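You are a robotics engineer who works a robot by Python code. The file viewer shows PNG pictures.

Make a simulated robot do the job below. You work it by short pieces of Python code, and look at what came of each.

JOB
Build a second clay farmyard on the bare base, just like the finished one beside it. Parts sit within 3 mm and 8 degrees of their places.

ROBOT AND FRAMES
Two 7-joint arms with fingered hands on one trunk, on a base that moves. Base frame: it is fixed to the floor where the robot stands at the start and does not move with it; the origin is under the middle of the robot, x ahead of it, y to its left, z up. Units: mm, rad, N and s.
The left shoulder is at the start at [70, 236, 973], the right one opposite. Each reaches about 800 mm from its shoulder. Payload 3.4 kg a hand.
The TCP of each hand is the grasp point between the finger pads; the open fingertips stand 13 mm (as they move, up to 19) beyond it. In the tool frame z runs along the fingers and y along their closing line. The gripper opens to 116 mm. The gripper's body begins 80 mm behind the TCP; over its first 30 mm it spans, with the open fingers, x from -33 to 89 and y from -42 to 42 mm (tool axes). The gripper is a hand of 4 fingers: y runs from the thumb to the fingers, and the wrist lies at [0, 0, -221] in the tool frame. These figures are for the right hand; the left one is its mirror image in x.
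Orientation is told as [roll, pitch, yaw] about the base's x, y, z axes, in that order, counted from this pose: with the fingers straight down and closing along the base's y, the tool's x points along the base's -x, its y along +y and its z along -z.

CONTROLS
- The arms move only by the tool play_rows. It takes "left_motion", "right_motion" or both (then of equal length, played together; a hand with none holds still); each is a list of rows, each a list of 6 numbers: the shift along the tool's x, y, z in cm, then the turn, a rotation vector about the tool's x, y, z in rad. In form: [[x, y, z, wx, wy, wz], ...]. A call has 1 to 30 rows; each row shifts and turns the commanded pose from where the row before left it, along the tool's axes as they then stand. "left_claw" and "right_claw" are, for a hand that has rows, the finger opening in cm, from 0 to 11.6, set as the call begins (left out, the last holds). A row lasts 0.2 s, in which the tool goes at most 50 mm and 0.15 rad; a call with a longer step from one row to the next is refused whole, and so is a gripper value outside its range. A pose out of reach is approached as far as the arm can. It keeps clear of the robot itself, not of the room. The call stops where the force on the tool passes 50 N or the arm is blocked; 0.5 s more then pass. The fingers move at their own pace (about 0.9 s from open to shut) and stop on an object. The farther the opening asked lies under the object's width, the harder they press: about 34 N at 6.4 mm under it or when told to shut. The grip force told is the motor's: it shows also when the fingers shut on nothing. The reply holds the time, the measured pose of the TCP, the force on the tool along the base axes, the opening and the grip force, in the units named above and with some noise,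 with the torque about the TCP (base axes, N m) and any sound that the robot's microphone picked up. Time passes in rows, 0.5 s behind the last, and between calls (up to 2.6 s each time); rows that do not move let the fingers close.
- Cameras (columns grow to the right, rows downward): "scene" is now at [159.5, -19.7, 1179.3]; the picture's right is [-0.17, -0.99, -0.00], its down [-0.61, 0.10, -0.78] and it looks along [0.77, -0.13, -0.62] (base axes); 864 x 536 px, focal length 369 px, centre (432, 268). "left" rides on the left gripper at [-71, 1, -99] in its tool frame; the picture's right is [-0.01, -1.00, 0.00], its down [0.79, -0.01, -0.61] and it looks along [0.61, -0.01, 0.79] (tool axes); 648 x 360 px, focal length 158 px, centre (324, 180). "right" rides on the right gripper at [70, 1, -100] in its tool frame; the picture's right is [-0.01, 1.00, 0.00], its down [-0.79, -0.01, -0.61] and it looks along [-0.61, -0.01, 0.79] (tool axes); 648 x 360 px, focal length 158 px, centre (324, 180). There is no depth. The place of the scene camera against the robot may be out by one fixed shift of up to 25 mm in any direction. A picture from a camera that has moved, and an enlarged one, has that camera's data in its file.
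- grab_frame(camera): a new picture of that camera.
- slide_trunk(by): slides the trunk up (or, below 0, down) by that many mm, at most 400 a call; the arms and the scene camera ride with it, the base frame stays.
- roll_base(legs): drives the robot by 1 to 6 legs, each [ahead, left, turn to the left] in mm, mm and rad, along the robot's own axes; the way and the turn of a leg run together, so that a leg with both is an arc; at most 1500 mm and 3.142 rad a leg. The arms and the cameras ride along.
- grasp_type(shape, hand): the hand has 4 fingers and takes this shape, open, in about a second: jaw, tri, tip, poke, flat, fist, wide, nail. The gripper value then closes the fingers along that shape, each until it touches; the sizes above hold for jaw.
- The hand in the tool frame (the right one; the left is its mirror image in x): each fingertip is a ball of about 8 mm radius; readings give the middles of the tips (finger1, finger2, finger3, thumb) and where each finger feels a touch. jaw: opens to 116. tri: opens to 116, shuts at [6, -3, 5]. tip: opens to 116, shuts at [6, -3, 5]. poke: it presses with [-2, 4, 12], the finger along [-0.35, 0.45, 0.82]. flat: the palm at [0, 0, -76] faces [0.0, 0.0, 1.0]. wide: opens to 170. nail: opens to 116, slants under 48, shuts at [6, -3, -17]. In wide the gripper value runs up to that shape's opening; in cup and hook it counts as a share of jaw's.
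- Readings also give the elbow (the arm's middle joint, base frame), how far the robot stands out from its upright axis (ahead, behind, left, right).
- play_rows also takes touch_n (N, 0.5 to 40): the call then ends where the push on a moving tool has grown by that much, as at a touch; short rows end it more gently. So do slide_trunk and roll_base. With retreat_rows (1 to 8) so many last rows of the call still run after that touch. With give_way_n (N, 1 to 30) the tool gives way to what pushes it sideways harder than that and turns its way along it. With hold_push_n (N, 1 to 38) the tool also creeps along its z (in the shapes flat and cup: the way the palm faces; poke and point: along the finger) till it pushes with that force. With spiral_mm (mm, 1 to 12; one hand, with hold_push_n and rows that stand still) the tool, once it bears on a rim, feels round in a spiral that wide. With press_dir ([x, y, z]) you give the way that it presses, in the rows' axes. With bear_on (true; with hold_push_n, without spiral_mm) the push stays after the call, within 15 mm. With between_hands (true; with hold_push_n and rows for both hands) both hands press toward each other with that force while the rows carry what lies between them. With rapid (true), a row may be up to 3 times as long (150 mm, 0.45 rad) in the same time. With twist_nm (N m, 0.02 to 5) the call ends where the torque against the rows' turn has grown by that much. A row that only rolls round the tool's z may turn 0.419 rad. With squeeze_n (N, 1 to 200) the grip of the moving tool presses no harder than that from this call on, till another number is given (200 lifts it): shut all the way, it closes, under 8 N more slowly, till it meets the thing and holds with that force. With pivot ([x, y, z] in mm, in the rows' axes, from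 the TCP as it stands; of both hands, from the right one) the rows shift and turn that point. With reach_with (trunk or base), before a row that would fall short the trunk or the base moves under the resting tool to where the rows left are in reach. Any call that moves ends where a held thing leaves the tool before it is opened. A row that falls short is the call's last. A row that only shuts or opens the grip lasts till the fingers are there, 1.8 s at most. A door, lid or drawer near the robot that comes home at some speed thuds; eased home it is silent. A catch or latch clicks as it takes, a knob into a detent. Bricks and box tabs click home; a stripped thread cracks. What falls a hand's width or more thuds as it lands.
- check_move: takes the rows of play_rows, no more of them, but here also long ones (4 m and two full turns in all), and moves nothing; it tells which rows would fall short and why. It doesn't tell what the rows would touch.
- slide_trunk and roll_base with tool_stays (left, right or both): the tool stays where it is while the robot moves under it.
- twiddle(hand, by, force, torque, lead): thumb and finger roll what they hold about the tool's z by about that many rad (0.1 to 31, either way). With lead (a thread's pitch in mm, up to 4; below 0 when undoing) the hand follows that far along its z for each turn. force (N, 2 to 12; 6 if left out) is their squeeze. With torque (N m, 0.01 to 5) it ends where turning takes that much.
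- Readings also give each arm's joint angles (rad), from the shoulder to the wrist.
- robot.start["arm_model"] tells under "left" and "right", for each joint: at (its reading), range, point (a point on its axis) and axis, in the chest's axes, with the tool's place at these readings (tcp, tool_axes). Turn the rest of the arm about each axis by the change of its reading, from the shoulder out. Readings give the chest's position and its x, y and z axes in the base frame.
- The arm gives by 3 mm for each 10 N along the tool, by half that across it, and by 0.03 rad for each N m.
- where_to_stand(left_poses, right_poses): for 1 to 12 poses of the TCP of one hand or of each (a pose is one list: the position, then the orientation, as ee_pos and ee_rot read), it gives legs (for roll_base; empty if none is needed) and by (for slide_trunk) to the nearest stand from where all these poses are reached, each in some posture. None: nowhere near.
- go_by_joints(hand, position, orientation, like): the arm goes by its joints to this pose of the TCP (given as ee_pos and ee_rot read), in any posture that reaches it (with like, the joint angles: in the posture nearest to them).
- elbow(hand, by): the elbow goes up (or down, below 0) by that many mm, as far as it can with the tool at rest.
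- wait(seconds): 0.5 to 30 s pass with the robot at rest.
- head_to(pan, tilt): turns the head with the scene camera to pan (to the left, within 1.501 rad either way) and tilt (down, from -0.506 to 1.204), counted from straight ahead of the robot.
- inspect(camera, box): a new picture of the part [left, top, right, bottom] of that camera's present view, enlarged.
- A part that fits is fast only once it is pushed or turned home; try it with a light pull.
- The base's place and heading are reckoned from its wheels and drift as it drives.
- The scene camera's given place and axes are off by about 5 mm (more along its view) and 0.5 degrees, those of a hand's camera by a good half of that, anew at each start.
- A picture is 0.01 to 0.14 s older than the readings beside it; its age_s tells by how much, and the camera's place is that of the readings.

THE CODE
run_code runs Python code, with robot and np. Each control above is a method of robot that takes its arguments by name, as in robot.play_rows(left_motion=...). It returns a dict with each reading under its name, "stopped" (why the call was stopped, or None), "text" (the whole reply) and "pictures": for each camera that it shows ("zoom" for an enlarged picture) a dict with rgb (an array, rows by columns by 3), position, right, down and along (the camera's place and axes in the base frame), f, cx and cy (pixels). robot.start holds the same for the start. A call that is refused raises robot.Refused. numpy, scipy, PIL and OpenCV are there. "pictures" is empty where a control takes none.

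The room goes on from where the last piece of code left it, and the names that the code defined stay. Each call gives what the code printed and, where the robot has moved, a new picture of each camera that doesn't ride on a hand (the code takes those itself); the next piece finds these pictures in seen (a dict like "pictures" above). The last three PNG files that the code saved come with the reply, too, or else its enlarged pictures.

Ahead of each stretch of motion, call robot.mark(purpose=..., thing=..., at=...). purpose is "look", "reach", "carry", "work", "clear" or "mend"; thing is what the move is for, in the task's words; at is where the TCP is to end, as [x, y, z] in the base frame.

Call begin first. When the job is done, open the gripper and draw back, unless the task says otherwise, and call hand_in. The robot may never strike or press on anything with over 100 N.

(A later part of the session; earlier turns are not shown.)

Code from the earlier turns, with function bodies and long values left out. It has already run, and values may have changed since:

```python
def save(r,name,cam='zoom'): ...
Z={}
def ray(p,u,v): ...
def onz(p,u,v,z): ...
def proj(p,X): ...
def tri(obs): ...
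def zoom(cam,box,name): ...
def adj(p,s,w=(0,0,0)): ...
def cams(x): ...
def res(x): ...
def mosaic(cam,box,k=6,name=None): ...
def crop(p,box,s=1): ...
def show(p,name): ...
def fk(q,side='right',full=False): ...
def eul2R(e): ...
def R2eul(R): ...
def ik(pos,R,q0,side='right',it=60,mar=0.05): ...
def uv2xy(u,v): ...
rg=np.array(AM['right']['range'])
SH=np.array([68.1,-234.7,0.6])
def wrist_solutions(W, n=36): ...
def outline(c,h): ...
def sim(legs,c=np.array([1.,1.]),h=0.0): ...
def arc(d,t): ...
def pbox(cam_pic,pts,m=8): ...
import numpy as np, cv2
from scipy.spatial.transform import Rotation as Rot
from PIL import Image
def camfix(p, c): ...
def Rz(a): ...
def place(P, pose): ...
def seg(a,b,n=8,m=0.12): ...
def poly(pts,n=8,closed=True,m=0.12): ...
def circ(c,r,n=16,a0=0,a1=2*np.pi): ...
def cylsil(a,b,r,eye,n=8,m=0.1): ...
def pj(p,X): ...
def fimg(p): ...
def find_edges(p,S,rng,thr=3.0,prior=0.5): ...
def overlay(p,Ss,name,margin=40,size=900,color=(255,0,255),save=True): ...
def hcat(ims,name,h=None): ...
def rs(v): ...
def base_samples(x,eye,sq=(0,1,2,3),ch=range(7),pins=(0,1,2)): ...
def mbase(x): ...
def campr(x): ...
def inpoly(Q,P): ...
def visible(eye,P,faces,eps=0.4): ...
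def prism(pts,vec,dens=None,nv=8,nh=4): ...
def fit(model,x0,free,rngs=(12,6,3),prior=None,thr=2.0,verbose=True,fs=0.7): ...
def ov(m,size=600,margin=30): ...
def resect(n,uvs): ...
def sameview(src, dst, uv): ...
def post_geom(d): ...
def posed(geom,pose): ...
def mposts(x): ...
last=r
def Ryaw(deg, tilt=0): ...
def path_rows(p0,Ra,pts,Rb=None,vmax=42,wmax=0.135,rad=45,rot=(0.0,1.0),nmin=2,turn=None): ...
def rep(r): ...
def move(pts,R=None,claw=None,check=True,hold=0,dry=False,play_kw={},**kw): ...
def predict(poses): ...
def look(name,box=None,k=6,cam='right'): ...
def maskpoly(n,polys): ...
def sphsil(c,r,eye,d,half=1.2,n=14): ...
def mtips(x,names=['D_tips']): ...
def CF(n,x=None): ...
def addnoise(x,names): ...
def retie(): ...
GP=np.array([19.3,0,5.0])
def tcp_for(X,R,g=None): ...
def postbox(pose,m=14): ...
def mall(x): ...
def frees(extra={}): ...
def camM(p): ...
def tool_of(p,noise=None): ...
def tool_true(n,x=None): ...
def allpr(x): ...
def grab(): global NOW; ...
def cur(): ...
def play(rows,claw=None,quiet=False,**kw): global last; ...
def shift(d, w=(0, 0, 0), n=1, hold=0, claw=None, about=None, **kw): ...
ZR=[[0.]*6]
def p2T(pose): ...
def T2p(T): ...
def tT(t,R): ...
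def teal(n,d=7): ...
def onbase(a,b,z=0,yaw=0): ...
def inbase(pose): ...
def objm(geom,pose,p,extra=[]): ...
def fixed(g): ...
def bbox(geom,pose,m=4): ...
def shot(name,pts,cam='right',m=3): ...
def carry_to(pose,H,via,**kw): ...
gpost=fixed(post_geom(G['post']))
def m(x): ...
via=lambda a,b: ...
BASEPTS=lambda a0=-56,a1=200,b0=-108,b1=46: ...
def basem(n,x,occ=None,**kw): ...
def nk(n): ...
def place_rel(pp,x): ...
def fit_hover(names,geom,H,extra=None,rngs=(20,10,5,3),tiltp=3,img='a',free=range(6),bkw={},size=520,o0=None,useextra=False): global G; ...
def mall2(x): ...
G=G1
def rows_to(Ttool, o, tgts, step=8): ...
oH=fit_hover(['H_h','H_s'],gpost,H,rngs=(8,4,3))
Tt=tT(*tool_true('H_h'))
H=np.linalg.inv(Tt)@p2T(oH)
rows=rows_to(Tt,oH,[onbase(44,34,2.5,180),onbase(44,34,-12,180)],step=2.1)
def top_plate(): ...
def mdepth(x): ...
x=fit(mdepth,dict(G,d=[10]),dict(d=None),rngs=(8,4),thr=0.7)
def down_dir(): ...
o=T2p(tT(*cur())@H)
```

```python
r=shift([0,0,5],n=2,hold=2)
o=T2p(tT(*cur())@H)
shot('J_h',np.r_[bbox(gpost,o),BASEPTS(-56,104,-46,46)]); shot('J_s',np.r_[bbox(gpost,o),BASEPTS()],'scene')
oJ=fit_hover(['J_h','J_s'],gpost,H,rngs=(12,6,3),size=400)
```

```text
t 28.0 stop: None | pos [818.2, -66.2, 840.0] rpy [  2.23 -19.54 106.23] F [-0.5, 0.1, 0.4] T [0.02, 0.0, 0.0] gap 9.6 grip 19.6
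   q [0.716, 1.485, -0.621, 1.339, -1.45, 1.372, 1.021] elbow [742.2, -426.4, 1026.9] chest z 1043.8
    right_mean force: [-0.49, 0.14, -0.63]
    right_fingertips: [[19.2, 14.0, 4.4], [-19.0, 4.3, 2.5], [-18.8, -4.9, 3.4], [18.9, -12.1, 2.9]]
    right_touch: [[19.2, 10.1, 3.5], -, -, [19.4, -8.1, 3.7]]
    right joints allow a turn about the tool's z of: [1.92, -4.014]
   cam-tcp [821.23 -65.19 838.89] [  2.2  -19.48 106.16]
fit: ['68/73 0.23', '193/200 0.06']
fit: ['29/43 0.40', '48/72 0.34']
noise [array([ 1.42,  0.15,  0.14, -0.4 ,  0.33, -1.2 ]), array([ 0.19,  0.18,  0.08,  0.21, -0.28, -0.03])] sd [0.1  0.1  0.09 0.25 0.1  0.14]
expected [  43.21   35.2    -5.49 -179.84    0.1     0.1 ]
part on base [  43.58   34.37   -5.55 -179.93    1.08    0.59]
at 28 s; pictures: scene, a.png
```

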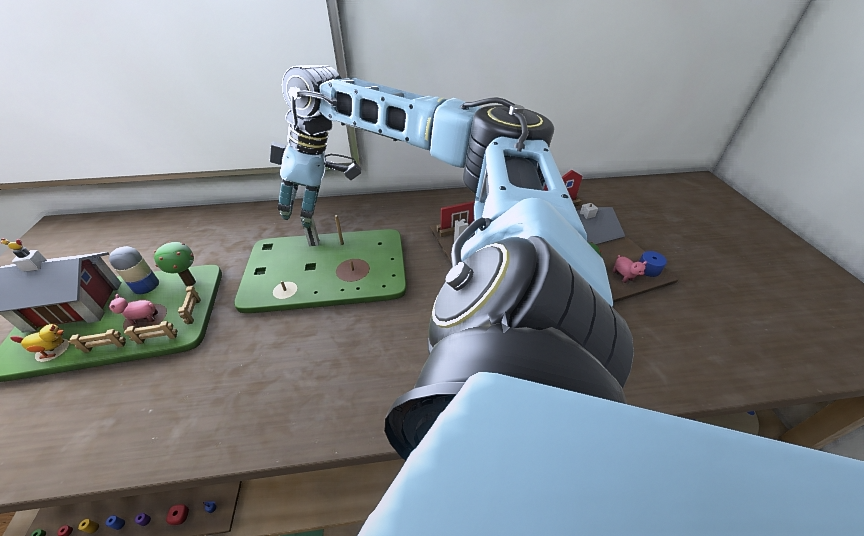

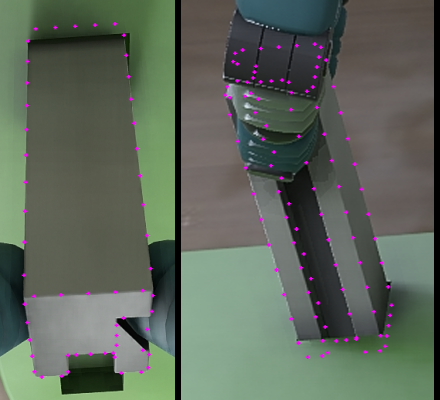

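```python
Tt=tT(*tool_true('J_h')); H=np.linalg.inv(Tt)@p2T(oJ)
rows=rows_to(Tt,oJ,[onbase(44,34,-9.6,180),onbase(44,34,-34,180)],step=3.1); print(len(rows))
r=play(rows,touch_n=22)
o=T2p(tT(*cur())@H)
shot('K_h',np.r_[bbox(gpost,o),BASEPTS(-56,104,-46,46)]); shot('K_s',np.r_[bbox(gpost,o),BASEPTS()],'scene')
oK=fit_hover(['K_h','K_s'],gpost,H,rngs=(20,10,6,3),size=400,o0=onbase(44,34,-9.6,180))
```

```text
10
t 30.1 stop: stopped in row 8 (right hand): the force on the tool changed by as much as was asked; the commanded pose now lies on the row's line, as far along as the tool got | pos [817.4, -69.4, 834.3] rpy [  0.69 -20.11 106.28] F [0.9, 0.0, 5.0] T [-0.06, -0.02, -0.01] gap 11.0 grip 19.5
   q [0.677, 1.524, -0.635, 1.384, -1.429, 1.304, 1.038] elbow [743.5, -432.1, 1033.4] chest z 1043.6
    right_fingertips: [[18.8, 13.8, 2.7], [-19.0, 4.3, 2.5], [-18.8, -4.9, 3.4], [17.9, -13.3, 3.0]]
    right_touch: [[18.3, 10.8, 4.1], -, -, [18.4, -7.4, 2.9]]
    right joints allow a turn about the tool's z of: [1.92, -4.014]
    stopped in row 8 (right hand): the force on the tool changed by as much as was asked; the commanded pose now lies on the row's line, as far along as the tool got
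   cam-tcp [816.85 -67.15 833.53] [  0.82 -20.15 106.43]
fit: ['75/89 0.31', '194/200 0.06']
fit: ['33/39 0.35', '40/62 0.32']
noise [array([-1.03,  0.23, -0.39,  0.35, -1.81,  0.51]), array([ 0.03,  0.06,  0.42,  0.06, -0.24, -0.07])] sd [0.1  0.11 0.11 0.27 0.11 0.15]
expected [ 44.   34.   -9.6 180.    0.    0. ]
part on base [  43.89   33.58   -9.81 -179.4     0.2    -0.02]
at 30 s; pictures: scene, a.png
```

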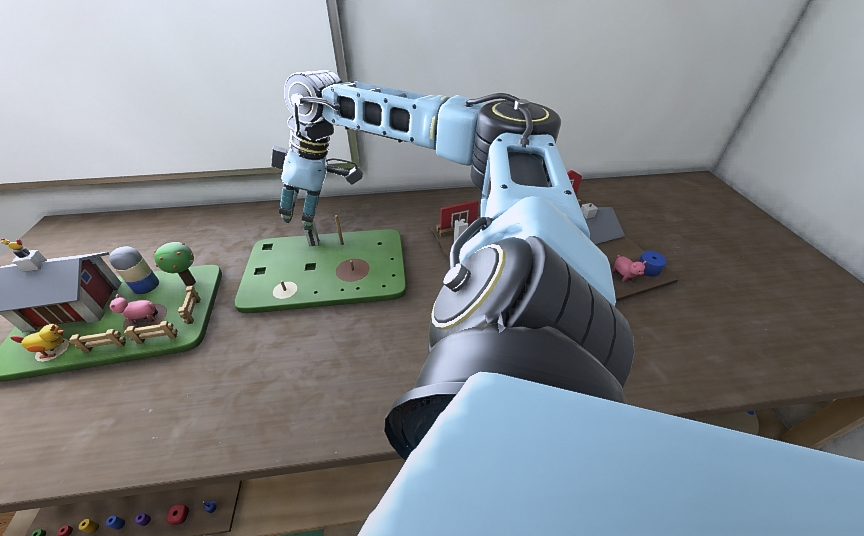

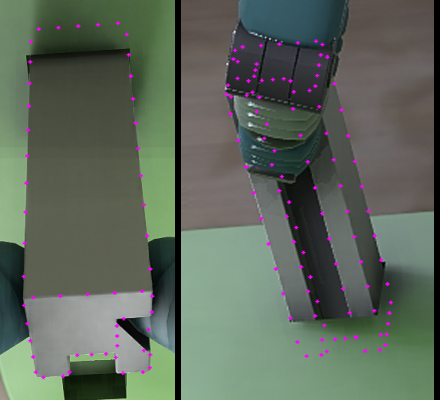

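```python
def mark(purpose,thing,at): robot.mark(purpose=purpose,thing=thing,at=[float(v) for v in at])
def release(claw,up=14,thing=''):
    mark('clear',thing,cur()[0]+[0,0,up]); return play(ZR,claw=claw,quiet=True)
def reach(X,Rg,claw,thing,zc,g=None,dry=False,**kw):
    tg=tcp_for(X,Rg,g); t,R=cur()
    if not dry: mark('reach',thing,tg)
    k=dict(rad=30,rot=(0.12,0.8),vmax=42,hold=1); k.update(kw)
    return move([[t[0],t[1],zc],[tg[0],tg[1],zc],tg],Rg,claw=claw,dry=dry,**k)
r=release(32,thing='barn corner post'); rep(r)
ptop=G['tz'][0]+G['post'][1]
r=reach(np.r_[G['P2'][:2],ptop-9],Ryaw(G['P2'][3]+90,18),None,'barn corner post',890)
def tray_pose(i): return np.r_[G[f'P{i}'][:2],G['tz'],G[f'P{i}'][3],0,0]
def fit_rel(name,geom,o,free=(0,1,2,3),rngs=(24,12,6,3),occ=[],size=400,img='a'):
    # part's pose in the frame of this picture's reported camera
    p=CF(name); m=lambda x:[objm(geom,x['o'],p,occ)]
    x=fit(m,dict(o=o),dict(o=list(free)),rngs=rngs,prior=lambda x:np.r_[(x['o'][:3]-o[:3])/2,(x['o'][3]-o[3])/5,(x['o'][4:]-o[4:])/1.5])
    if img: hcat([ov(m(x)[0],size)],img)
    print('moved by',x['o']-o,'sd',x['_sd']); return x['o']
shot('L_h',bbox(gpost,tray_pose(2)))
oL=fit_rel('L_h',gpost,tray_pose(2)); t,R=tool_true('L_h'); e=R.T@(oL[:3]+[0,0,G['post'][1]-9]-t); print('in tool',e)
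```

```text
t 31.9 stop: None | pos [816.9, -68.0, 833.6] rpy [  0.69 -20.17 106.34] F [0.2, 0.9, 0.0] T [-0.01, -0.03, -0.01] gap 31.9 grip 0.1
   q [0.674, 1.527, -0.637, 1.388, -1.426, 1.3, 1.037] elbow [745.0, -432.4, 1032.2] chest z 1043.6
    right_mean force: [0.08, 0.25, 0.56]
    right_fingertips: [[19.4, 23.6, 4.7], [-19.9, 23.7, 4.8], [-19.1, -23.2, 4.6], [18.1, -24.2, 4.4]]
    right joints allow a turn about the tool's z of: [1.92, -4.014]
t 35.6 stop: None | pos [872.7, -356.1, 841.2] rpy [  0.   -17.59  32.14] F [0.6, 0.3, 0.3] T [0.03, 0.02, -0.01] gap 32.3 grip 0.0
   q [0.929, 2.498, -1.389, 2.054, -1.382, 0.88, 2.136] elbow [646.5, -620.8, 1170.2] chest z 1043.9
    right_fingertips: [[19.4, 23.6, 4.7], [-18.6, 23.7, 4.8], [-19.3, -24.4, 5.5], [18.1, -24.2, 4.4]]
    right joints allow a turn about the tool's z of: [1.047, -5.061]
   cam-tcp [ 873.29 -354.58  841.58] [  0.23 -17.62  32.09]
fit: ['49/52 0.27']
moved by [-2.28  0.72  0.05 -0.12  0.    0.  ] sd [0.09 0.07 0.13 0.21]
in tool [21.25  2.03  4.87]
at 36 s; pictures: scene, a.png
```

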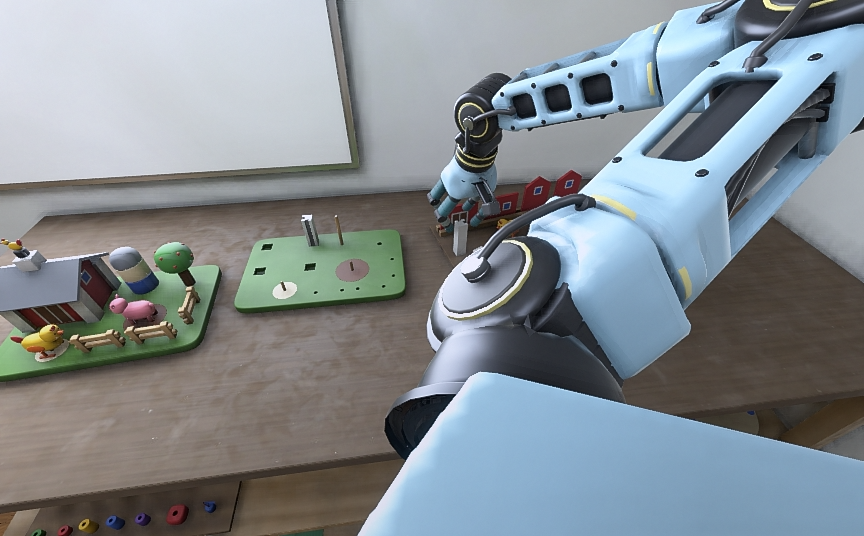

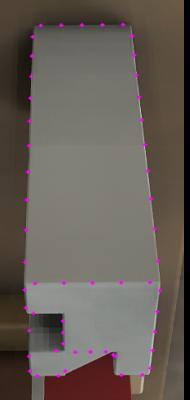

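```python
def centre_and_close(e,g=None,squeeze=20,tol=0.7,w=(0,0,0)):
    t,R=cur(); d=np.array(e)-(GP if g is None else np.array(g))
    if np.linalg.norm(d)>tol or np.linalg.norm(w)>0.7: shift(R@d,w=w,about=t+R@(GP if g is None else np.array(g)),quiet=True)
    return play(ZR,claw=0,squeeze_n=squeeze)
def held(name,geom,o_tool,**kw):
    o=T2p(tT(*cur())@o_tool); shot(name,bbox(geom,o)); o=fit_rel(name,geom,o,free=range(6),**kw); return np.linalg.inv(tT(*tool_true(name)))@p2T(o)
def hover_shots(k,geom,H,near=(-56,104,-46,46),**kw):
    o=T2p(tT(*cur())@H); shot(k+'_h',np.r_[bbox(geom,o),BASEPTS(*near)]); shot(k+'_s',np.r_[bbox(geom,o),BASEPTS()],'scene')
    o=fit_hover([k+'_h',k+'_s'],geom,H,**kw); Tt=tT(*tool_true(k+'_h')); return o,Tt,np.linalg.inv(Tt)@p2T(o)
H0=np.linalg.inv(tT(t,R))@p2T(oL); H0[:3,3]-=e-GP
centre_and_close(e)
H=held('M_h',gpost,H0,img='b'); print(H)
placed=[(gpost,np.array([44,34,-9.8,180,0,0]))]
tgt=onbase(44,-34,5,90); mark('carry','barn corner post',(p2T(onbase(44,-34,-10,90))@np.linalg.inv(H))[:3,3])
via=lambda a,b:[[a[0],a[1],a[2]+88],[b[0],b[1],a[2]+88]]
r=carry_to(tgt,H,via,rad=40,rot=(0.15,0.85),vmax=38,hold=1)
o,Tt,H=hover_shots('N',gpost,H,near=(-56,104,-100,46),extra=placed,size=450)
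```

```text
t 37.8 stop: None | pos [869.7, -355.2, 842.2] rpy [  0.   -17.59  32.14] F [0.0, -0.6, 0.5] T [-0.04, 0.02, -0.03] gap 9.7 grip 11.1
   q [0.925, 2.501, -1.388, 2.066, -1.388, 0.876, 2.147] elbow [644.5, -620.5, 1171.1] chest z 1043.9
    right_mean force: [0.09, 0.06, 0.05]
    right_fingertips: [[18.9, 15.6, 4.8], [-18.5, 8.2, 5.5], [-19.3, -5.6, 4.7], [17.9, -16.8, 5.1]]
    right joints allow a turn about the tool's z of: [0.873, -5.061]
   cam-tcp [ 870.38 -354.41  840.75] [  0.16 -17.61  32.15]
fit: ['39/46 0.20']
moved by [ 0.23 -0.05  0.59 -0.9   0.22  0.51] sd [0.11 0.1  0.21 0.3  0.11 0.09]
[[ 0.02 -0.95 -0.3  37.29]
 [-1.   -0.02 -0.01 -0.39]
 [-0.    0.3  -0.95 62.19]
 [ 0.    0.    0.    1.  ]]
t 41.8 stop: None | pos [750.1, -92.1, 848.0] rpy [ -0.29 -17.25 110.24] F [0.2, -0.2, 0.3] T [0.01, 0.01, 0.02] gap 9.7 grip 20.0
   q [0.883, 1.667, -0.869, 1.723, -1.414, 1.29, 1.218] elbow [745.5, -457.6, 1059.5] chest z 1041.0
    right_fingertips: [[19.1, 13.1, 4.2], [-18.9, 5.0, 4.3], [-19.6, -2.9, 4.2], [18.3, -12.3, 2.4]]
    right_touch: [[19.5, 7.5, 3.7], -, -, [17.8, -9.9, 3.3]]
    right joints allow a turn about the tool's z of: [1.745, -4.189]
   cam-tcp [751.16 -91.03 848.01] [ -0.29 -17.22 110.17]
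fit: ['54/70 0.31', '184/184 0.07']
fit: ['42/47 0.32', '31/40 0.44']
noise [array([ 0.05,  1.04, -0.19,  0.25,  1.07, -0.94]), array([ 0.14,  0.12,  0.15,  0.09, -0.28, -0.03])] sd [0.08 0.06 0.1  0.25 0.08 0.08]
expected [ 44.01 -34.59   3.95  89.79  -0.19  -0.  ]
part on base [ 44.62 -32.86   4.61  88.44  -0.67  -1.65]
at 42 s; pictures: scene, b.png, a.png
```

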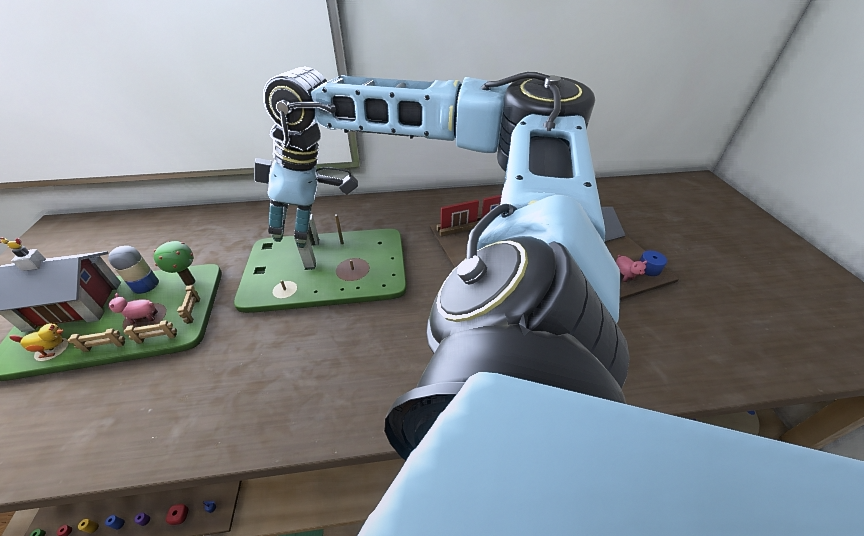

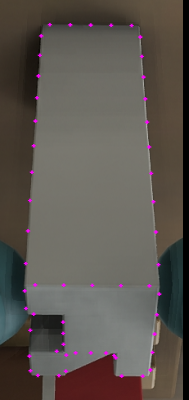

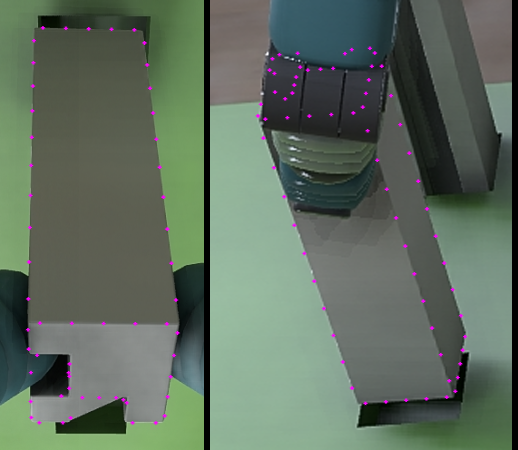

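```python
def align(k,geom,o,Tt,tgt,**kw):
    play(rows_to(Tt,o,[tgt],step=4)+ZR,quiet=True); H=np.linalg.inv(Tt)@p2T(o)
    kw.setdefault('rngs',(8,4,3)); return hover_shots(k,geom,H,**kw)
o,Tt,H=align('O',gpost,o,Tt,onbase(44,-34,2.5,90),near=(-56,104,-100,46),extra=placed,img=None)
e=inbase(o)
if np.abs(e[:2]-[44,-34]).max()<1.2:
    r=play(rows_to(Tt,o,[onbase(44,-34,1.5,90),onbase(44,-34,-14,90)],step=2.3),touch_n=3)
    o,Tt,H=hover_shots('Q',gpost,H,near=(-56,104,-100,46),extra=placed,rngs=(8,4,3),size=400)
```

```text
fit: ['59/68 0.54', '179/179 0.07']
fit: ['36/47 0.30', '36/42 0.38']
noise [array([-0.54,  1.51,  1.03,  0.12, -1.56,  2.19]), array([ 0.14,  0.16, -0.1 ,  0.23, -0.31, -0.02])] sd [0.08 0.06 0.09 0.25 0.08 0.09]
expected [ 44.12 -33.3    3.26  89.94  -0.08  -0.04]
part on base [ 45.87 -33.91   3.24  87.84  -1.18   0.68]
at 42 s; pictures: scene, 334_zoom.png, 336_zoom.png, 337_zoom.png
```

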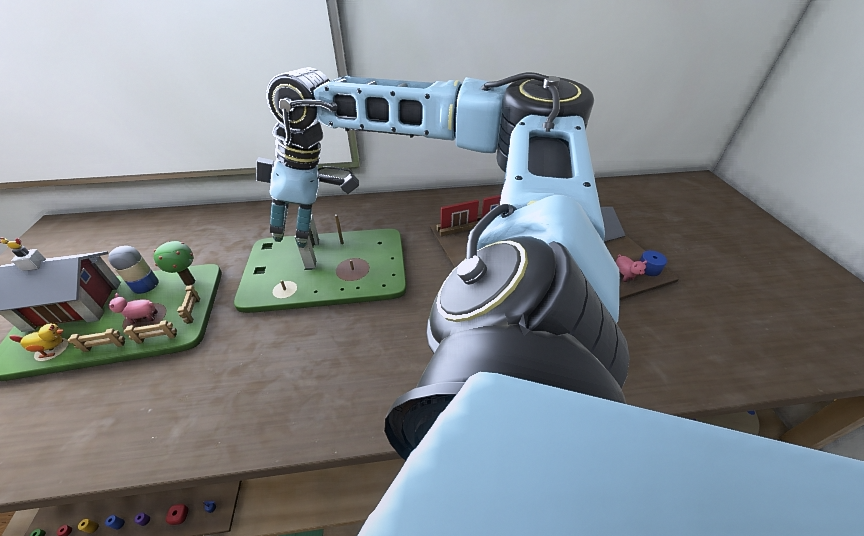

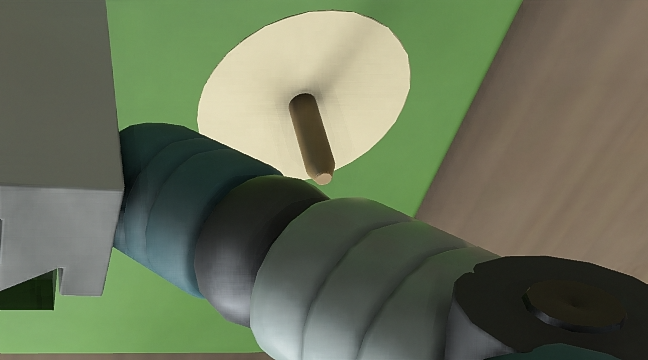

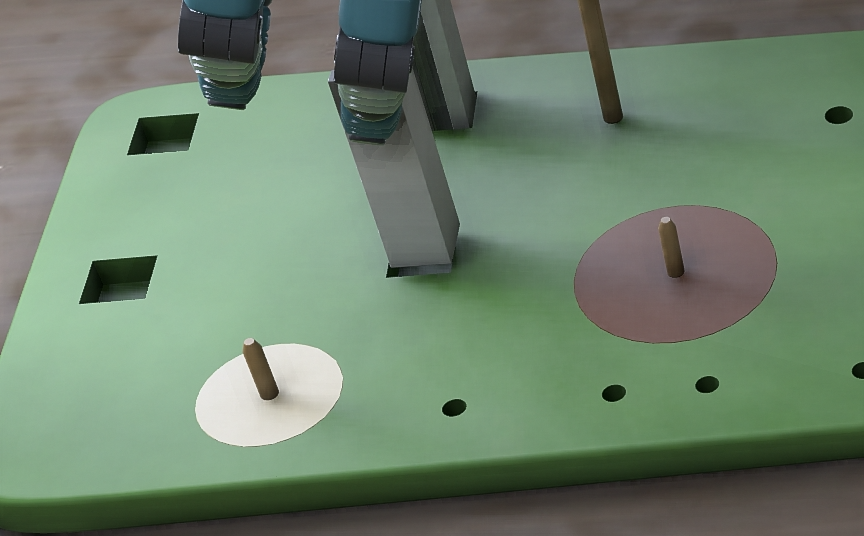

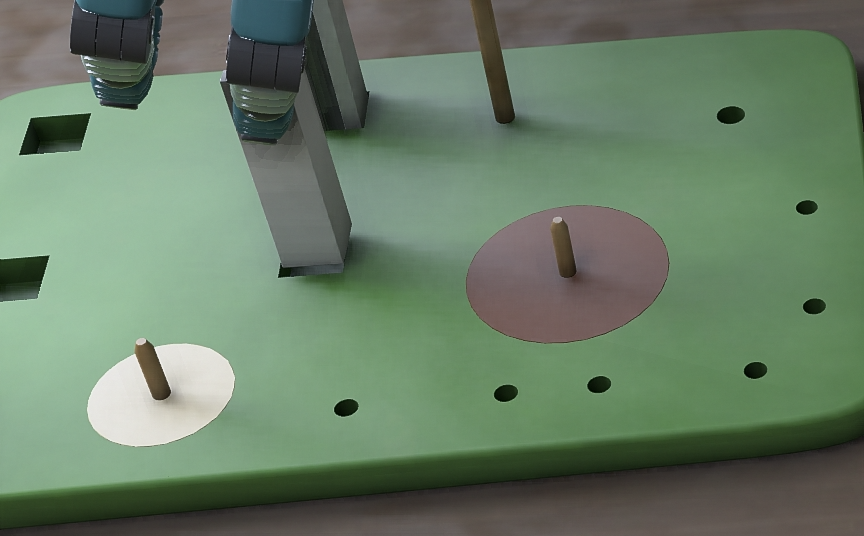

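```python
rep(last); print(H)
H1=H.copy(); o,Tt,H=hover_shots('O2',gpost,H,near=(-56,104,-100,46),extra=placed,rngs=(8,4,3),img=None); print(H)
def cmpview(ns,box,name):
    ims=[]
    for n in ns:
        p=Z[n]; l,t_,r_,b=[(box[0]-324)*6+p['cx'],(box[1]-180)*6+p['cy'],(box[2]-324)*6+p['cx'],(box[3]-180)*6+p['cy']]; ims.append(crop(p,[l,t_,r_,b],1.5)['rgb'])
    hcat(ims,name)
cmpview(['N_h','O_h','O2_h'],[305,125,350,175],'a')
```

```text
t 42.4 stop: None | pos [749.3, -92.2, 848.7] rpy [  1.32 -17.99 111.1 ] F [0.3, -0.4, -0.4] T [-0.02, 0.01, 0.01] gap 9.7 grip 19.7
   q [0.881, 1.663, -0.874, 1.691, -1.372, 1.292, 1.162] elbow [745.8, -456.1, 1059.6] chest z 1041.0
    right_fingertips: [[19.1, 13.1, 4.2], [-18.9, 5.0, 4.3], [-19.6, -2.9, 4.2], [18.9, -12.9, 3.1]]
    right_touch: [[19.0, 8.2, 3.8], -, -, [18.6, -10.1, 2.7]]
    right joints allow a turn about the tool's z of: [1.745, -4.014]
[[ 0.07 -0.94 -0.33 39.36]
 [-1.   -0.08  0.01 -1.43]
 [-0.03  0.32 -0.95 60.88]
 [ 0.    0.    0.    1.  ]]
fit: ['61/72 0.54', '179/180 0.06']
fit: ['35/46 0.30', '35/41 0.36']
noise [array([-0.49,  1.5 ,  1.02,  0.1 , -1.73,  2.26]), array([ 0.14,  0.17, -0.09,  0.24, -0.31, -0.02])] sd [0.09 0.07 0.09 0.26 0.08 0.09]
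expected [ 45.88 -33.93   3.25  87.83  -1.17   0.68]
part on base [ 45.88 -33.92   3.24  87.79  -1.19   0.66]
[[ 0.07 -0.94 -0.33 39.36]
 [-1.   -0.08  0.01 -1.44]
 [-0.04  0.32 -0.95 60.88]
 [ 0.    0.    0.    1.  ]]
at 42 s; pictures: a.png
```

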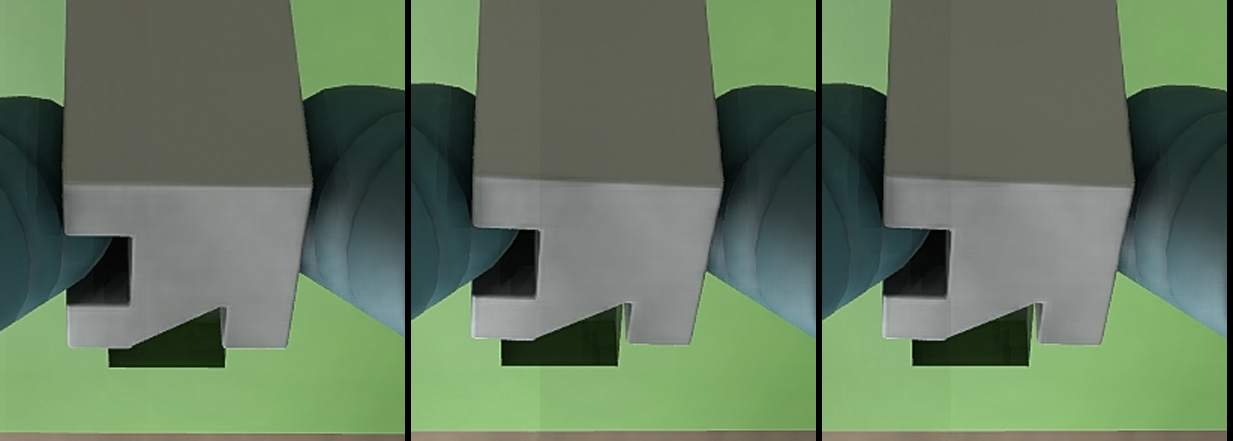

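```python
def blank(): Image.fromarray(np.zeros((8,8,3),np.uint8)).save('z.png')
o,Tt,H=align('P',gpost,o,Tt,onbase(44,-34,2,90),near=(-56,104,-100,46),extra=placed,size=400); rep(last); print(H)
```

```text
fit: ['66/78 0.50', '177/180 0.06']
fit: ['39/45 0.33', '36/49 0.59']
noise [array([ 0.26,  1.39,  0.31,  0.36, -1.97,  2.67]), array([ 0.19,  0.18,  0.09,  0.08, -0.33, -0.02])] sd [0.08 0.06 0.09 0.25 0.08 0.09]
expected [ 43.64 -35.36   1.83  90.14   0.24   0.19]
part on base [ 43.6  -35.35   1.76  90.12   0.23   0.19]
t 43.1 stop: None | pos [748.2, -92.9, 846.3] rpy [  0.69 -19.14 113.73] F [0.4, -0.1, 0.3] T [-0.03, -0.01, -0.01] gap 9.7 grip 20.4
   q [0.878, 1.684, -0.888, 1.709, -1.346, 1.251, 1.11] elbow [744.8, -462.6, 1061.2] chest z 1041.0
    right_fingertips: [[19.1, 13.1, 4.2], [-18.9, 5.0, 4.3], [-19.6, -2.9, 4.2], [18.9, -12.9, 3.1]]
    right_touch: [[19.2, 8.2, 4.3], -, -, [19.1, -10.0, 3.2]]
    right joints allow a turn about the tool's z of: [1.92, -4.014]
[[ 0.07 -0.94 -0.33 39.34]
 [-1.   -0.08  0.01 -1.45]
 [-0.04  0.32 -0.95 60.96]
 [ 0.    0.    0.    1.  ]]
at 43 s; pictures: scene, a.png
```

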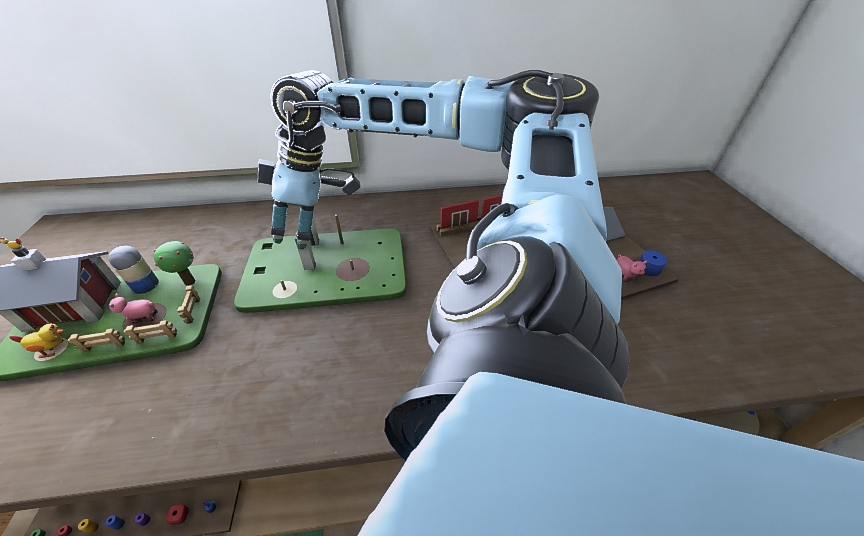

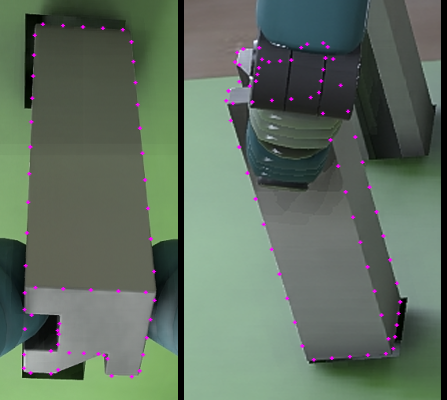

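```python
r=play(rows_to(Tt,o,[onbase(44,-34.2,1.5,90),onbase(44,-34.2,-14,90)],step=2.3),touch_n=2.5)
o,Tt,H=hover_shots('Q',gpost,H,near=(-56,104,-100,46),extra=placed,rngs=(8,4,3),size=400)
```

```text
t 45.4 stop: stopped in row 8 (right hand): the force on the tool changed by as much as was asked; the commanded pose now lies on the row's line, as far along as the tool got | pos [750.4, -93.5, 835.8] rpy [  0.69 -19.14 113.73] F [-0.1, 1.3, 0.6] T [-0.01, 0.01, -0.03] gap 9.7 grip 19.2
   q [0.859, 1.682, -0.906, 1.698, -1.344, 1.222, 1.096] elbow [741.3, -463.4, 1063.2] chest z 1041.0
    right_fingertips: [[19.1, 13.1, 4.2], [-18.9, 5.0, 4.3], [-19.6, -2.9, 4.2], [17.7, -14.1, 4.7]]
    right_touch: [[18.6, 8.2, 3.8], -, -, [18.0, -11.0, 4.6]]
    right joints allow a turn about the tool's z of: [1.92, -4.014]
    stopped in row 8 (right hand): the force on the tool changed by as much as was asked; the commanded pose now lies on the row's line, as far along as the tool got
   cam-tcp [751.79 -92.43 834.97] [  0.71 -19.13 113.85]
fit: ['57/74 0.29', '173/174 0.05']
fit: ['31/38 0.28', '30/41 0.46']
noise [array([ 0.19,  0.73,  0.36,  0.18, -0.06,  0.46]), array([ 0.08,  0.07,  0.25,  0.08, -0.28, -0.08])] sd [0.1  0.13 0.1  0.27 0.16 0.09]
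expected [ 45.17 -33.49  -9.7   90.16   0.11   0.17]
part on base [ 43.88 -34.09  -9.2   92.5    1.19   0.73]
at 45 s; pictures: scene, a.png
```

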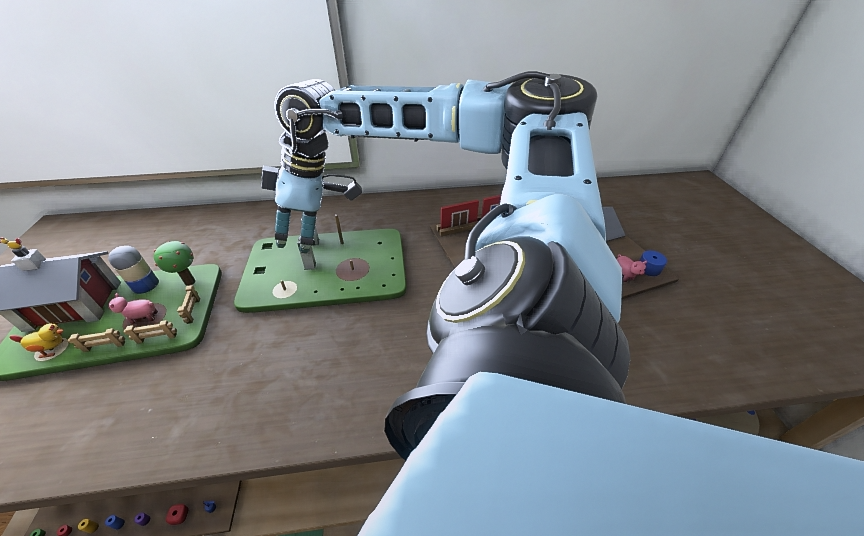

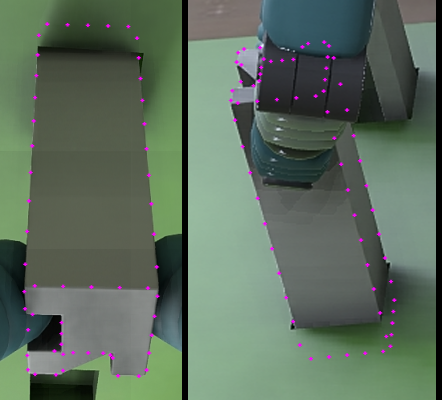

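```python
mark('work','press the barn corner post home and try it',cur()[0])
r=play(rows_to(Tt,o,[onbase(44,-34,-10,90),onbase(44,-34,-34,90)],step=3.1),touch_n=22)
r=shift([0,0,5],n=2,hold=2)
o,Tt,H=hover_shots('R',gpost,H,near=(-56,104,-100,46),extra=placed,rngs=(16,8,4,3),size=400)
```

```text
t 47.4 stop: stopped in row 7 (right hand): the force on the tool changed by as much as was asked; the commanded pose now lies on the row's line, as far along as the tool got | pos [748.8, -92.5, 835.0] rpy [ -0.63 -17.48 111.44] F [-0.3, -0.4, 4.6] T [-0.08, 0.0, -0.02] gap 11.5 grip 19.9
   q [0.85, 1.667, -0.887, 1.719, -1.412, 1.237, 1.189] elbow [746.4, -459.8, 1057.8] chest z 1041.9
    right_fingertips: [[19.3, 12.8, 3.0], [-18.9, 5.0, 4.3], [-19.6, -2.9, 4.2], [19.2, -13.6, 3.7]]
    right_touch: [[19.1, 9.1, 2.7], -, -, [18.6, -9.1, 2.7]]
    right joints allow a turn about the tool's z of: [1.745, -4.189]
    stopped in row 7 (right hand): the force on the tool changed by as much as was asked; the commanded pose now lies on the row's line, as far along as the tool got
   cam-tcp [751.21 -90.66 833.12] [ -0.65 -17.58 111.53]
t 48.2 stop: None | pos [748.3, -92.2, 836.8] rpy [ -0.46 -17.7  111.38] F [-0.3, 0.7, -0.5] T [0.01, 0.03, 0.0] gap 10.7 grip 20.0
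   q [0.853, 1.676, -0.885, 1.73, -1.403, 1.237, 1.192] elbow [743.4, -461.4, 1060.8] chest z 1042.2
    right_mean force: [0.31, 0.01, -0.18]
    right_fingertips: [[18.9, 12.7, 4.5], [-18.9, 5.0, 4.3], [-19.6, -2.9, 4.2], [19.2, -13.6, 3.7]]
    right_touch: [[19.7, 7.7, 3.8], -, -, [18.9, -9.6, 2.7]]
    right joints allow a turn about the tool's z of: [1.745, -4.189]
   cam-tcp [748.34 -90.81 836.26] [ -0.5  -17.66 111.45]
fit: ['69/87 0.36', '171/172 0.06']
fit: ['30/39 0.31', '22/30 0.46']
noise [array([-0.66,  0.11, -0.11,  0.19, -0.78,  0.92]), array([ 0.06,  0.1 ,  0.08,  0.12, -0.3 , -0.04])] sd [0.12 0.13 0.14 0.28 0.17 0.12]
expected [ 43.71 -35.16  -7.71  89.68  -0.24  -0.48]
part on base [ 44.12 -33.8   -7.14  88.1   -0.19  -1.56]
at 48 s; pictures: scene, a.png
```

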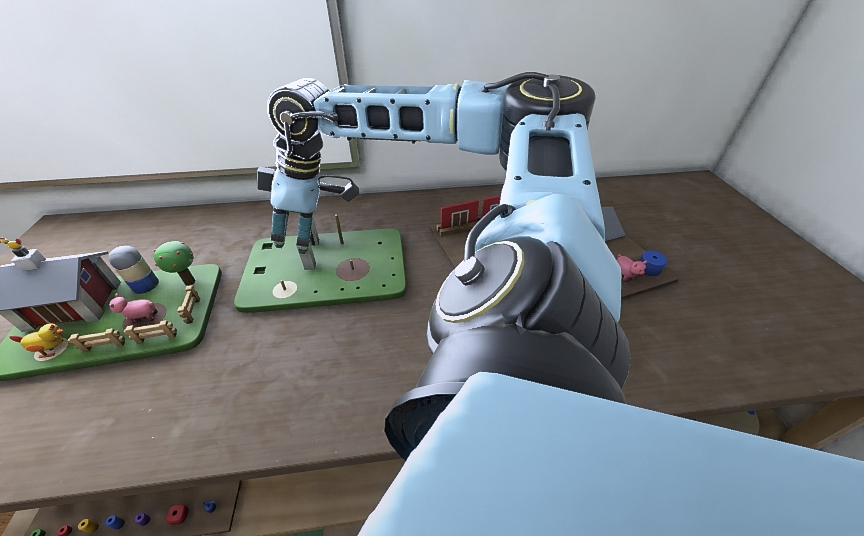

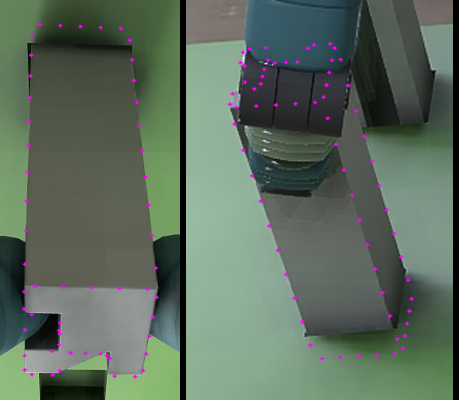

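```python
r=play(rows_to(Tt,o,[onbase(44,-34,-9.5,90),onbase(44,-34,-16,90)],step=2.4),touch_n=4)
release(32,thing='barn corner post'); placed.append((gpost,np.array([44,-34,-9.8,90,0,0])))
X=np.r_[G['P3'][:2],ptop-9]; Rg=Ryaw(G['P3'][3]+180,18)
r=reach(X,Rg,None,'barn corner post',890)
def at_part(name,geom,pose,gloc,**kw):
    shot(name,bbox(geom,pose)); o=fit_rel(name,geom,pose,**kw); t,R=tool_true(name); e=R.T@(place(gloc,o)-t); print('grasp point in tool',e)
    return e,np.linalg.inv(tT(t,R))@p2T(o),o
e,H0,oL=at_part('S_h',gpost,tray_pose(3),[0,0,G['post'][1]-9])
```

```text
t 49.5 stop: stopped in row 4 (right hand): the force on the tool changed by as much as was asked; the commanded pose now lies on the row's line, as far along as the tool got | pos [750.7, -92.0, 834.7] rpy [  1.43 -17.93 112.99] F [-0.7, 0.0, 0.2] T [-0.06, 0.02, 0.0] gap 10.7 grip 20.5
   q [0.852, 1.653, -0.881, 1.677, -1.365, 1.262, 1.117] elbow [743.0, -454.9, 1053.9] chest z 1042.1
    right_fingertips: [[18.9, 12.7, 4.5], [-18.9, 5.0, 4.3], [-19.6, -2.9, 4.2], [19.2, -13.6, 3.7]]
    right_touch: [[18.8, 8.0, 3.9], -, -, [18.6, -10.2, 2.9]]
    right joints allow a turn about the tool's z of: [1.745, -4.014]
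    stopped in row 4 (right hand): the force on the tool changed by as much as was asked; the commanded pose now lies on the row's line, as far along as the tool got
   cam-tcp [752.04 -89.23 834.27] [  1.44 -17.85 112.97]
CHECK right hand would fall short: row 13, 14, 15 (row 13: joint 2, 6 at its end (1 is at the shoulder); short by 33.0 mm and 0.0 rad; another posture of the arm reaches the last pose; with reach_with the robot looks for a place from which the rows are in reach)
right fingertips at the last pose, as now bent (base frame): [[768.0, -393.0, 832.0], [792.0, -367.0, 842.0], [827.0, -398.0, 843.0], [803.0, -426.0, 830.0]]
Traceback (most recent call last):
  File "code56", line 5, in <module>
    r=reach(X,Rg,None,'barn corner post',890)
  File "code49", line 9, in reach
    return move([[t[0],t[1],zc],[tg[0],tg[1],zc],tg],Rg,claw=claw,dry=dry,**k)
RuntimeError: would fall short
at 51 s; pictures: scene
```

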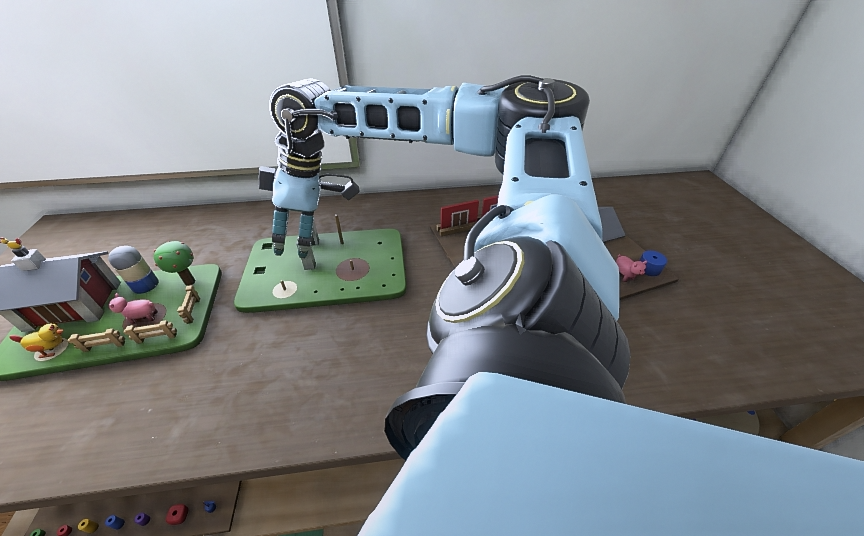

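```python
Cx=np.array(last['chest axes']).T; cpos=np.array(last['chest position'])
def sols(X,yaw,tilt,zc,g=None,n=72):
    R=Ryaw(yaw,tilt); t=tcp_for(X,R,g); W=t-R[:,2]*221; c=np.r_[cpos[:2],zc]; Wc=Cx.T@(W-c); zt=Cx.T@R[:,2]; out=[]
    d=np.linalg.norm(Wc-SH); ds=np.array(DS); q4s=np.linspace(0.035,2.51,60); i0=np.argmax(ds)
    if d>ds.max() or d<ds.min(): return d,[]
    q4=np.interp(-d,-ds[i0:],q4s[i0:]); p,_,J,P=fk([0,0,0,q4,0,0,0],full=True); w0=(P[5]-SH)/d; wn=(Wc-SH)/d; Ra=Rot.align_vectors([wn],[w0])[0]; A=np.round([J[0][0],J[1][0],J[2][0]])
    up=np.array([0,0,1.])-wn*wn[2]; up/=np.linalg.norm(up); rt=np.cross(wn,up)
    for s in np.linspace(0,2*np.pi,n,endpoint=False):
        Rs=Rot.from_rotvec(wn*s)*Ra; e=Rs.as_davenport(A,'intrinsic'); el=Rs.apply(P[3]-SH); fa=Rs.apply(J[4][0]); q6=np.arccos(fa@zt)
        for ee in [e,np.array([e[0]+np.pi,np.pi-e[1],e[2]+np.pi])]:
            ee=(ee+np.pi)%(2*np.pi)-np.pi
            m=min(np.min(ee-rg[:3,0]),np.min(rg[:3,1]-ee),rg[3,1]-q4,2.007-q6)
            if m>0.03: out.append((round(np.degrees(np.arctan2(el@rt,el@up))),ee,q4,q6,el[2]+zc))
    return d,out
def summ(X,yaw,tilt,zc,g=None):
    d,o=sols(X,yaw,tilt,zc,g); s=f'd{d:.0f} '
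    for nm,f in [('A',lambda q:q[2]<0.3 and q[0]<1.9 or (q[2]<-1)),('B',lambda q:not(q[2]<0.3 and q[0]<1.9 or (q[2]<-1)))]:
        k=[x for x in o if f(x[1])]
        if k:
            a=sorted(x[0] for x in k); gs=np.split(a,np.where(np.diff(a)>12)[0]+1); s+=nm+''.join(f'[{g_[0]},{g_[-1]}]' for g_ in gs)+f' elz>={min(x[4] for x in k):.0f} '
    return s
TG=dict(P3=((788,-407,830),48),P4=((787,-474,830),44),f1=((745,-490,800),120),f3=((805,-595,800),120),beige=((832,-470,783),30),crown=((880,-605,795),30),pig=((850,-665,795),30),blue=((875,-715,783),30),roof=((985,-600,822),30),w4=((1054,-560,850),120),h1=((793,-1,826),109),fence=((733,-232,800),109))
for k,(X,y) in TG.items():
    for zc in [1040,1100,1160]: print(k,zc,' | '.join(summ(X,y,tl,zc) for tl in [0,15]))
```

```text
P3 1040 d335 A[62,112] elz>=958 B[-113,-8] elz>=957  | d291 B[-109,-14][116,131] elz>=884 
P3 1100 d338 A[15,110] elz>=1003 B[-120,-5][110,125] elz>=949  | d294 B[-120,-10][115,140] elz>=893 
P3 1160 d351 A[-23,102] elz>=1070 B[-133,-3][107,137] elz>=955  | d309 A[-25,65] elz>=1214 B[-140,-5][110,165] elz>=895 
P4 1040 d330 B[-116,-16] elz>=944  | d292 B[-108,-18][122,132] elz>=880 
P4 1100 d333 B[-120,-10][115,120] elz>=964  | d295 B[-116,-16][114,144] elz>=883 
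P4 1160 d346 A[-50,60] elz>=1226 B[-135,-10][110,135] elz>=959  | d310 A[-53,27] elz>=1254 B[-133,-18][112,162] elz>=899 
f1 1040 d265 B[-113,-13][117,117] elz>=921  | d303 B[-98,-18][117,122] elz>=903 
f1 1100 d275 B[-127,-12][113,123] elz>=926  | d312 A[-61,-1] elz>=1184 B[-106,-21][114,129] elz>=919 
f1 1160 d297 A[-49,46] elz>=1252 B[-139,-14][111,141] elz>=934  | d332 A[-53,32] elz>=1234 B[-118,-18][112,137] elz>=944 
f3 1040 d349 A[-64,-29] elz>=1136 B[-119,-24] elz>=923  | d397 A[-67,-7] elz>=1115 B[-102,-32] elz>=989 
f3 1100 d356 A[-60,5] elz>=1178 B[-130,-25][115,130] elz>=924  | d404 A[-62,13] elz>=1161 B[-107,-32][118,128] elz>=941 
f3 1160 d373 A[-57,28] elz>=1215 B[-147,-27][108,143] elz>=929  | d419 A[-57,28] elz>=1202 B[-122,-37][108,138] elz>=958 
beige 1040 d379 A[-14,71] elz>=1097 B[-124,-14][116,121] elz>=906  | d330 B[-121,-16][114,144] elz>=835 
beige 1100 d388 A[-52,83] elz>=1085 B[-137,-12][108,133] elz>=908  | d342 A[-56,39] elz>=1185 B[-141,-16][114,164] elz>=845 
beige 1160 d407 A[-45,85] elz>=1108 B[-155,-10][105,155] elz>=919  | d363 A[-46,59] elz>=1199 B[-176,-11][109,179] elz>=889 
crown 1040 d450 A[-66,29] elz>=1107 B[-126,-31][119,129] elz>=916  | d413 A[-69,1] elz>=1102 B[-124,-29][121,146] elz>=863 
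crown 1100 d456 A[-63,52] elz>=1144 B[-143,-28][117,142] elz>=924  | d421 A[-63,22] elz>=1150 B[-143,-33][117,167] elz>=874 
crown 1160 d470 A[-55,65] elz>=1165 B[-175,-30][110,180] elz>=935  | d436 A[-57,38] elz>=1193 B[-177,-32][108,178] elz>=916 
pig 1040 d446 A[-73,12] elz>=1087 B[-128,-38][122,127] elz>=919  | d417 A[-74,-4] elz>=1086 B[-119,-44][121,146] elz>=864 
pig 1100 d452 A[-66,24] elz>=1138 B[-141,-41][114,139] elz>=926  | d424 A[-69,11] elz>=1134 B[-134,-44][116,161] elz>=880 
pig 1160 d466 A[-58,42] elz>=1182 B[-178,-43][112,177] elz>=932  | d440 A[-63,22] elz>=1177 B[-178,-48][112,177] elz>=917 
blue 1040 d492 A[-73,27] elz>=1070 B[-138,-53][127,137] elz>=913  | d467 A[-75,5] elz>=1069 B[-130,-60][125,160] elz>=864 
blue 1100 d500 A[-69,41] elz>=1108 B[-169,-54][116,171] elz>=916  | d475 A[-72,-52][-12,18] elz>=1106 B[-177,-137][-97,-62][118,178] elz>=895 
blue 1160 d514 A[-61,-51][14,49] elz>=1151 B[-176,-131][-66,-56][109,179] elz>=962  | d491 A[-65,-60][15,25] elz>=1151 B[-180,-145][-70,-65][110,175] elz>=942 
roof 1040 d549 A[-74,161] elz>=956 B[-164,-39][131,161] elz>=954  | d508 A[-177,-177][-72,178] elz>=904 B[-177,-177][-162,-37][128,178] elz>=904 
roof 1100 d551 A[-178,-173][-63,177] elz>=986 B[-178,-38][117,177] elz>=986  | d511 A[-177,-177][-67,178] elz>=939 B[-177,-37][118,178] elz>=939 
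roof 1160 d560 A[-178,-178][-48,177] elz>=1034 B[-178,-38][102,177] elz>=1034  | d521 A[-178,-178][-58,177] elz>=983 B[-178,-38][112,177] elz>=983 
w4 1040 d582  | d620 
w4 1100 d581  | d620 
w4 1160 d587  | d626 
h1 1040 d565 A[-176,-176][49,179] elz>=981 B[-171,-26] elz>=982  | d531 A[15,40][60,175] elz>=930 B[-175,-20][45,65][180,180] elz>=929 
h1 1100 d567 A[-177,-177][48,178] elz>=1017 B[-172,-32] elz>=1018  | d533 A[8,38][58,168] elz>=967 B[-177,-27][43,48][173,178] elz>=964 
h1 1160 d575 A[-180,-180][40,175] elz>=1073 B[-175,-40] elz>=1073  | d542 A[51,171] elz>=1010 B[-179,-34][176,176] elz>=1009 
fence 1040 d349 A[23,118] elz>=925 B[-117,13][98,118] elz>=925  | d330 A[27,137] elz>=861 B[-108,7][107,137] elz>=861 
fence 1100 d356 A[14,114] elz>=977 B[-131,4][94,129] elz>=923  | d338 A[11,136] elz>=903 B[-119,16][101,146] elz>=878 
fence 1160 d373 A[5,90] elz>=1101 B[-145,-20][85,145] elz>=932  | d356 A[-4,131] elz>=963 B[-134,26][96,166] elz>=897
at 51 s; pictures: none, as the robot has not moved
```

```python
mark('clear','barn corner post',cur()[0]+[0,0,100])
last=robot.slide_trunk(by=100); grab(); rep(last)
for i,tl in [(3,10),(3,5),(4,10),(4,5)]:
    print(i,tl); ps=reach(np.r_[G[f'P{i}'][:2],ptop-9],Ryaw(G[f'P{i}'][3]+180,tl),None,'',cur()[0][2]-15,dry=True) if False else move([tcp_for(np.r_[G[f'P{i}'][:2],ptop+55],Ryaw(G[f'P{i}'][3]+180,tl)),tcp_for(np.r_[G[f'P{i}'][:2],ptop-9],Ryaw(G[f'P{i}'][3]+180,tl))],Ryaw(G[f'P{i}'][3]+180,tl),dry=True,rad=35,rot=(0,0.8))
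```

```text
t 52.7 stop: None | pos [750.1, -90.7, 932.9] rpy [  1.43 -17.93 112.99] F [0.0, 0.3, -1.3] T [-0.02, -0.02, -0.01] gap 32.3 grip 0.1
   q [0.846, 1.653, -0.878, 1.679, -1.365, 1.258, 1.117] elbow [744.6, -456.7, 1154.3] chest z 1140.8
    right_fingertips: [[18.8, 24.4, 4.3], [-18.8, 23.6, 4.8], [-18.9, -23.1, 3.9], [19.2, -23.9, 4.8]]
3 10
13 every row is in reach
right fingertips at the last pose, as now bent (base frame): [[769.0, -392.0, 833.0], [794.0, -364.0, 839.0], [829.0, -396.0, 840.0], [805.0, -424.0, 832.0]]
3 5
13 every row is in reach
right fingertips at the last pose, as now bent (base frame): [[769.0, -392.0, 833.0], [794.0, -364.0, 836.0], [829.0, -396.0, 837.0], [804.0, -425.0, 832.0]]
4 10
14 right hand would fall short: row 9, 10, 11 (row 9: joint 2 at its end (1 is at the shoulder); short by 11.0 mm and 0.035 rad; another posture of the arm reaches the last pose; with reach_with the robot looks for a place from which the rows are in reach)
right fingertips at the last pose, as now bent (base frame): [[767.0, -461.0, 833.0], [794.0, -435.0, 839.0], [827.0, -469.0, 840.0], [801.0, -496.0, 832.0]]
4 5
14 right hand would fall short: row 10, 11 (row 10: joint 2 at its end (1 is at the shoulder); short by 25.0 mm and 0.087 rad; another posture of the arm reaches the last pose; with reach_with the robot looks for a place from which the rows are in reach)
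right fingertips at the last pose, as now bent (base frame): [[767.0, -461.0, 833.0], [795.0, -435.0, 835.0], [827.0, -469.0, 836.0], [801.0, -496.0, 832.0]]
at 53 s; pictures: scene
```

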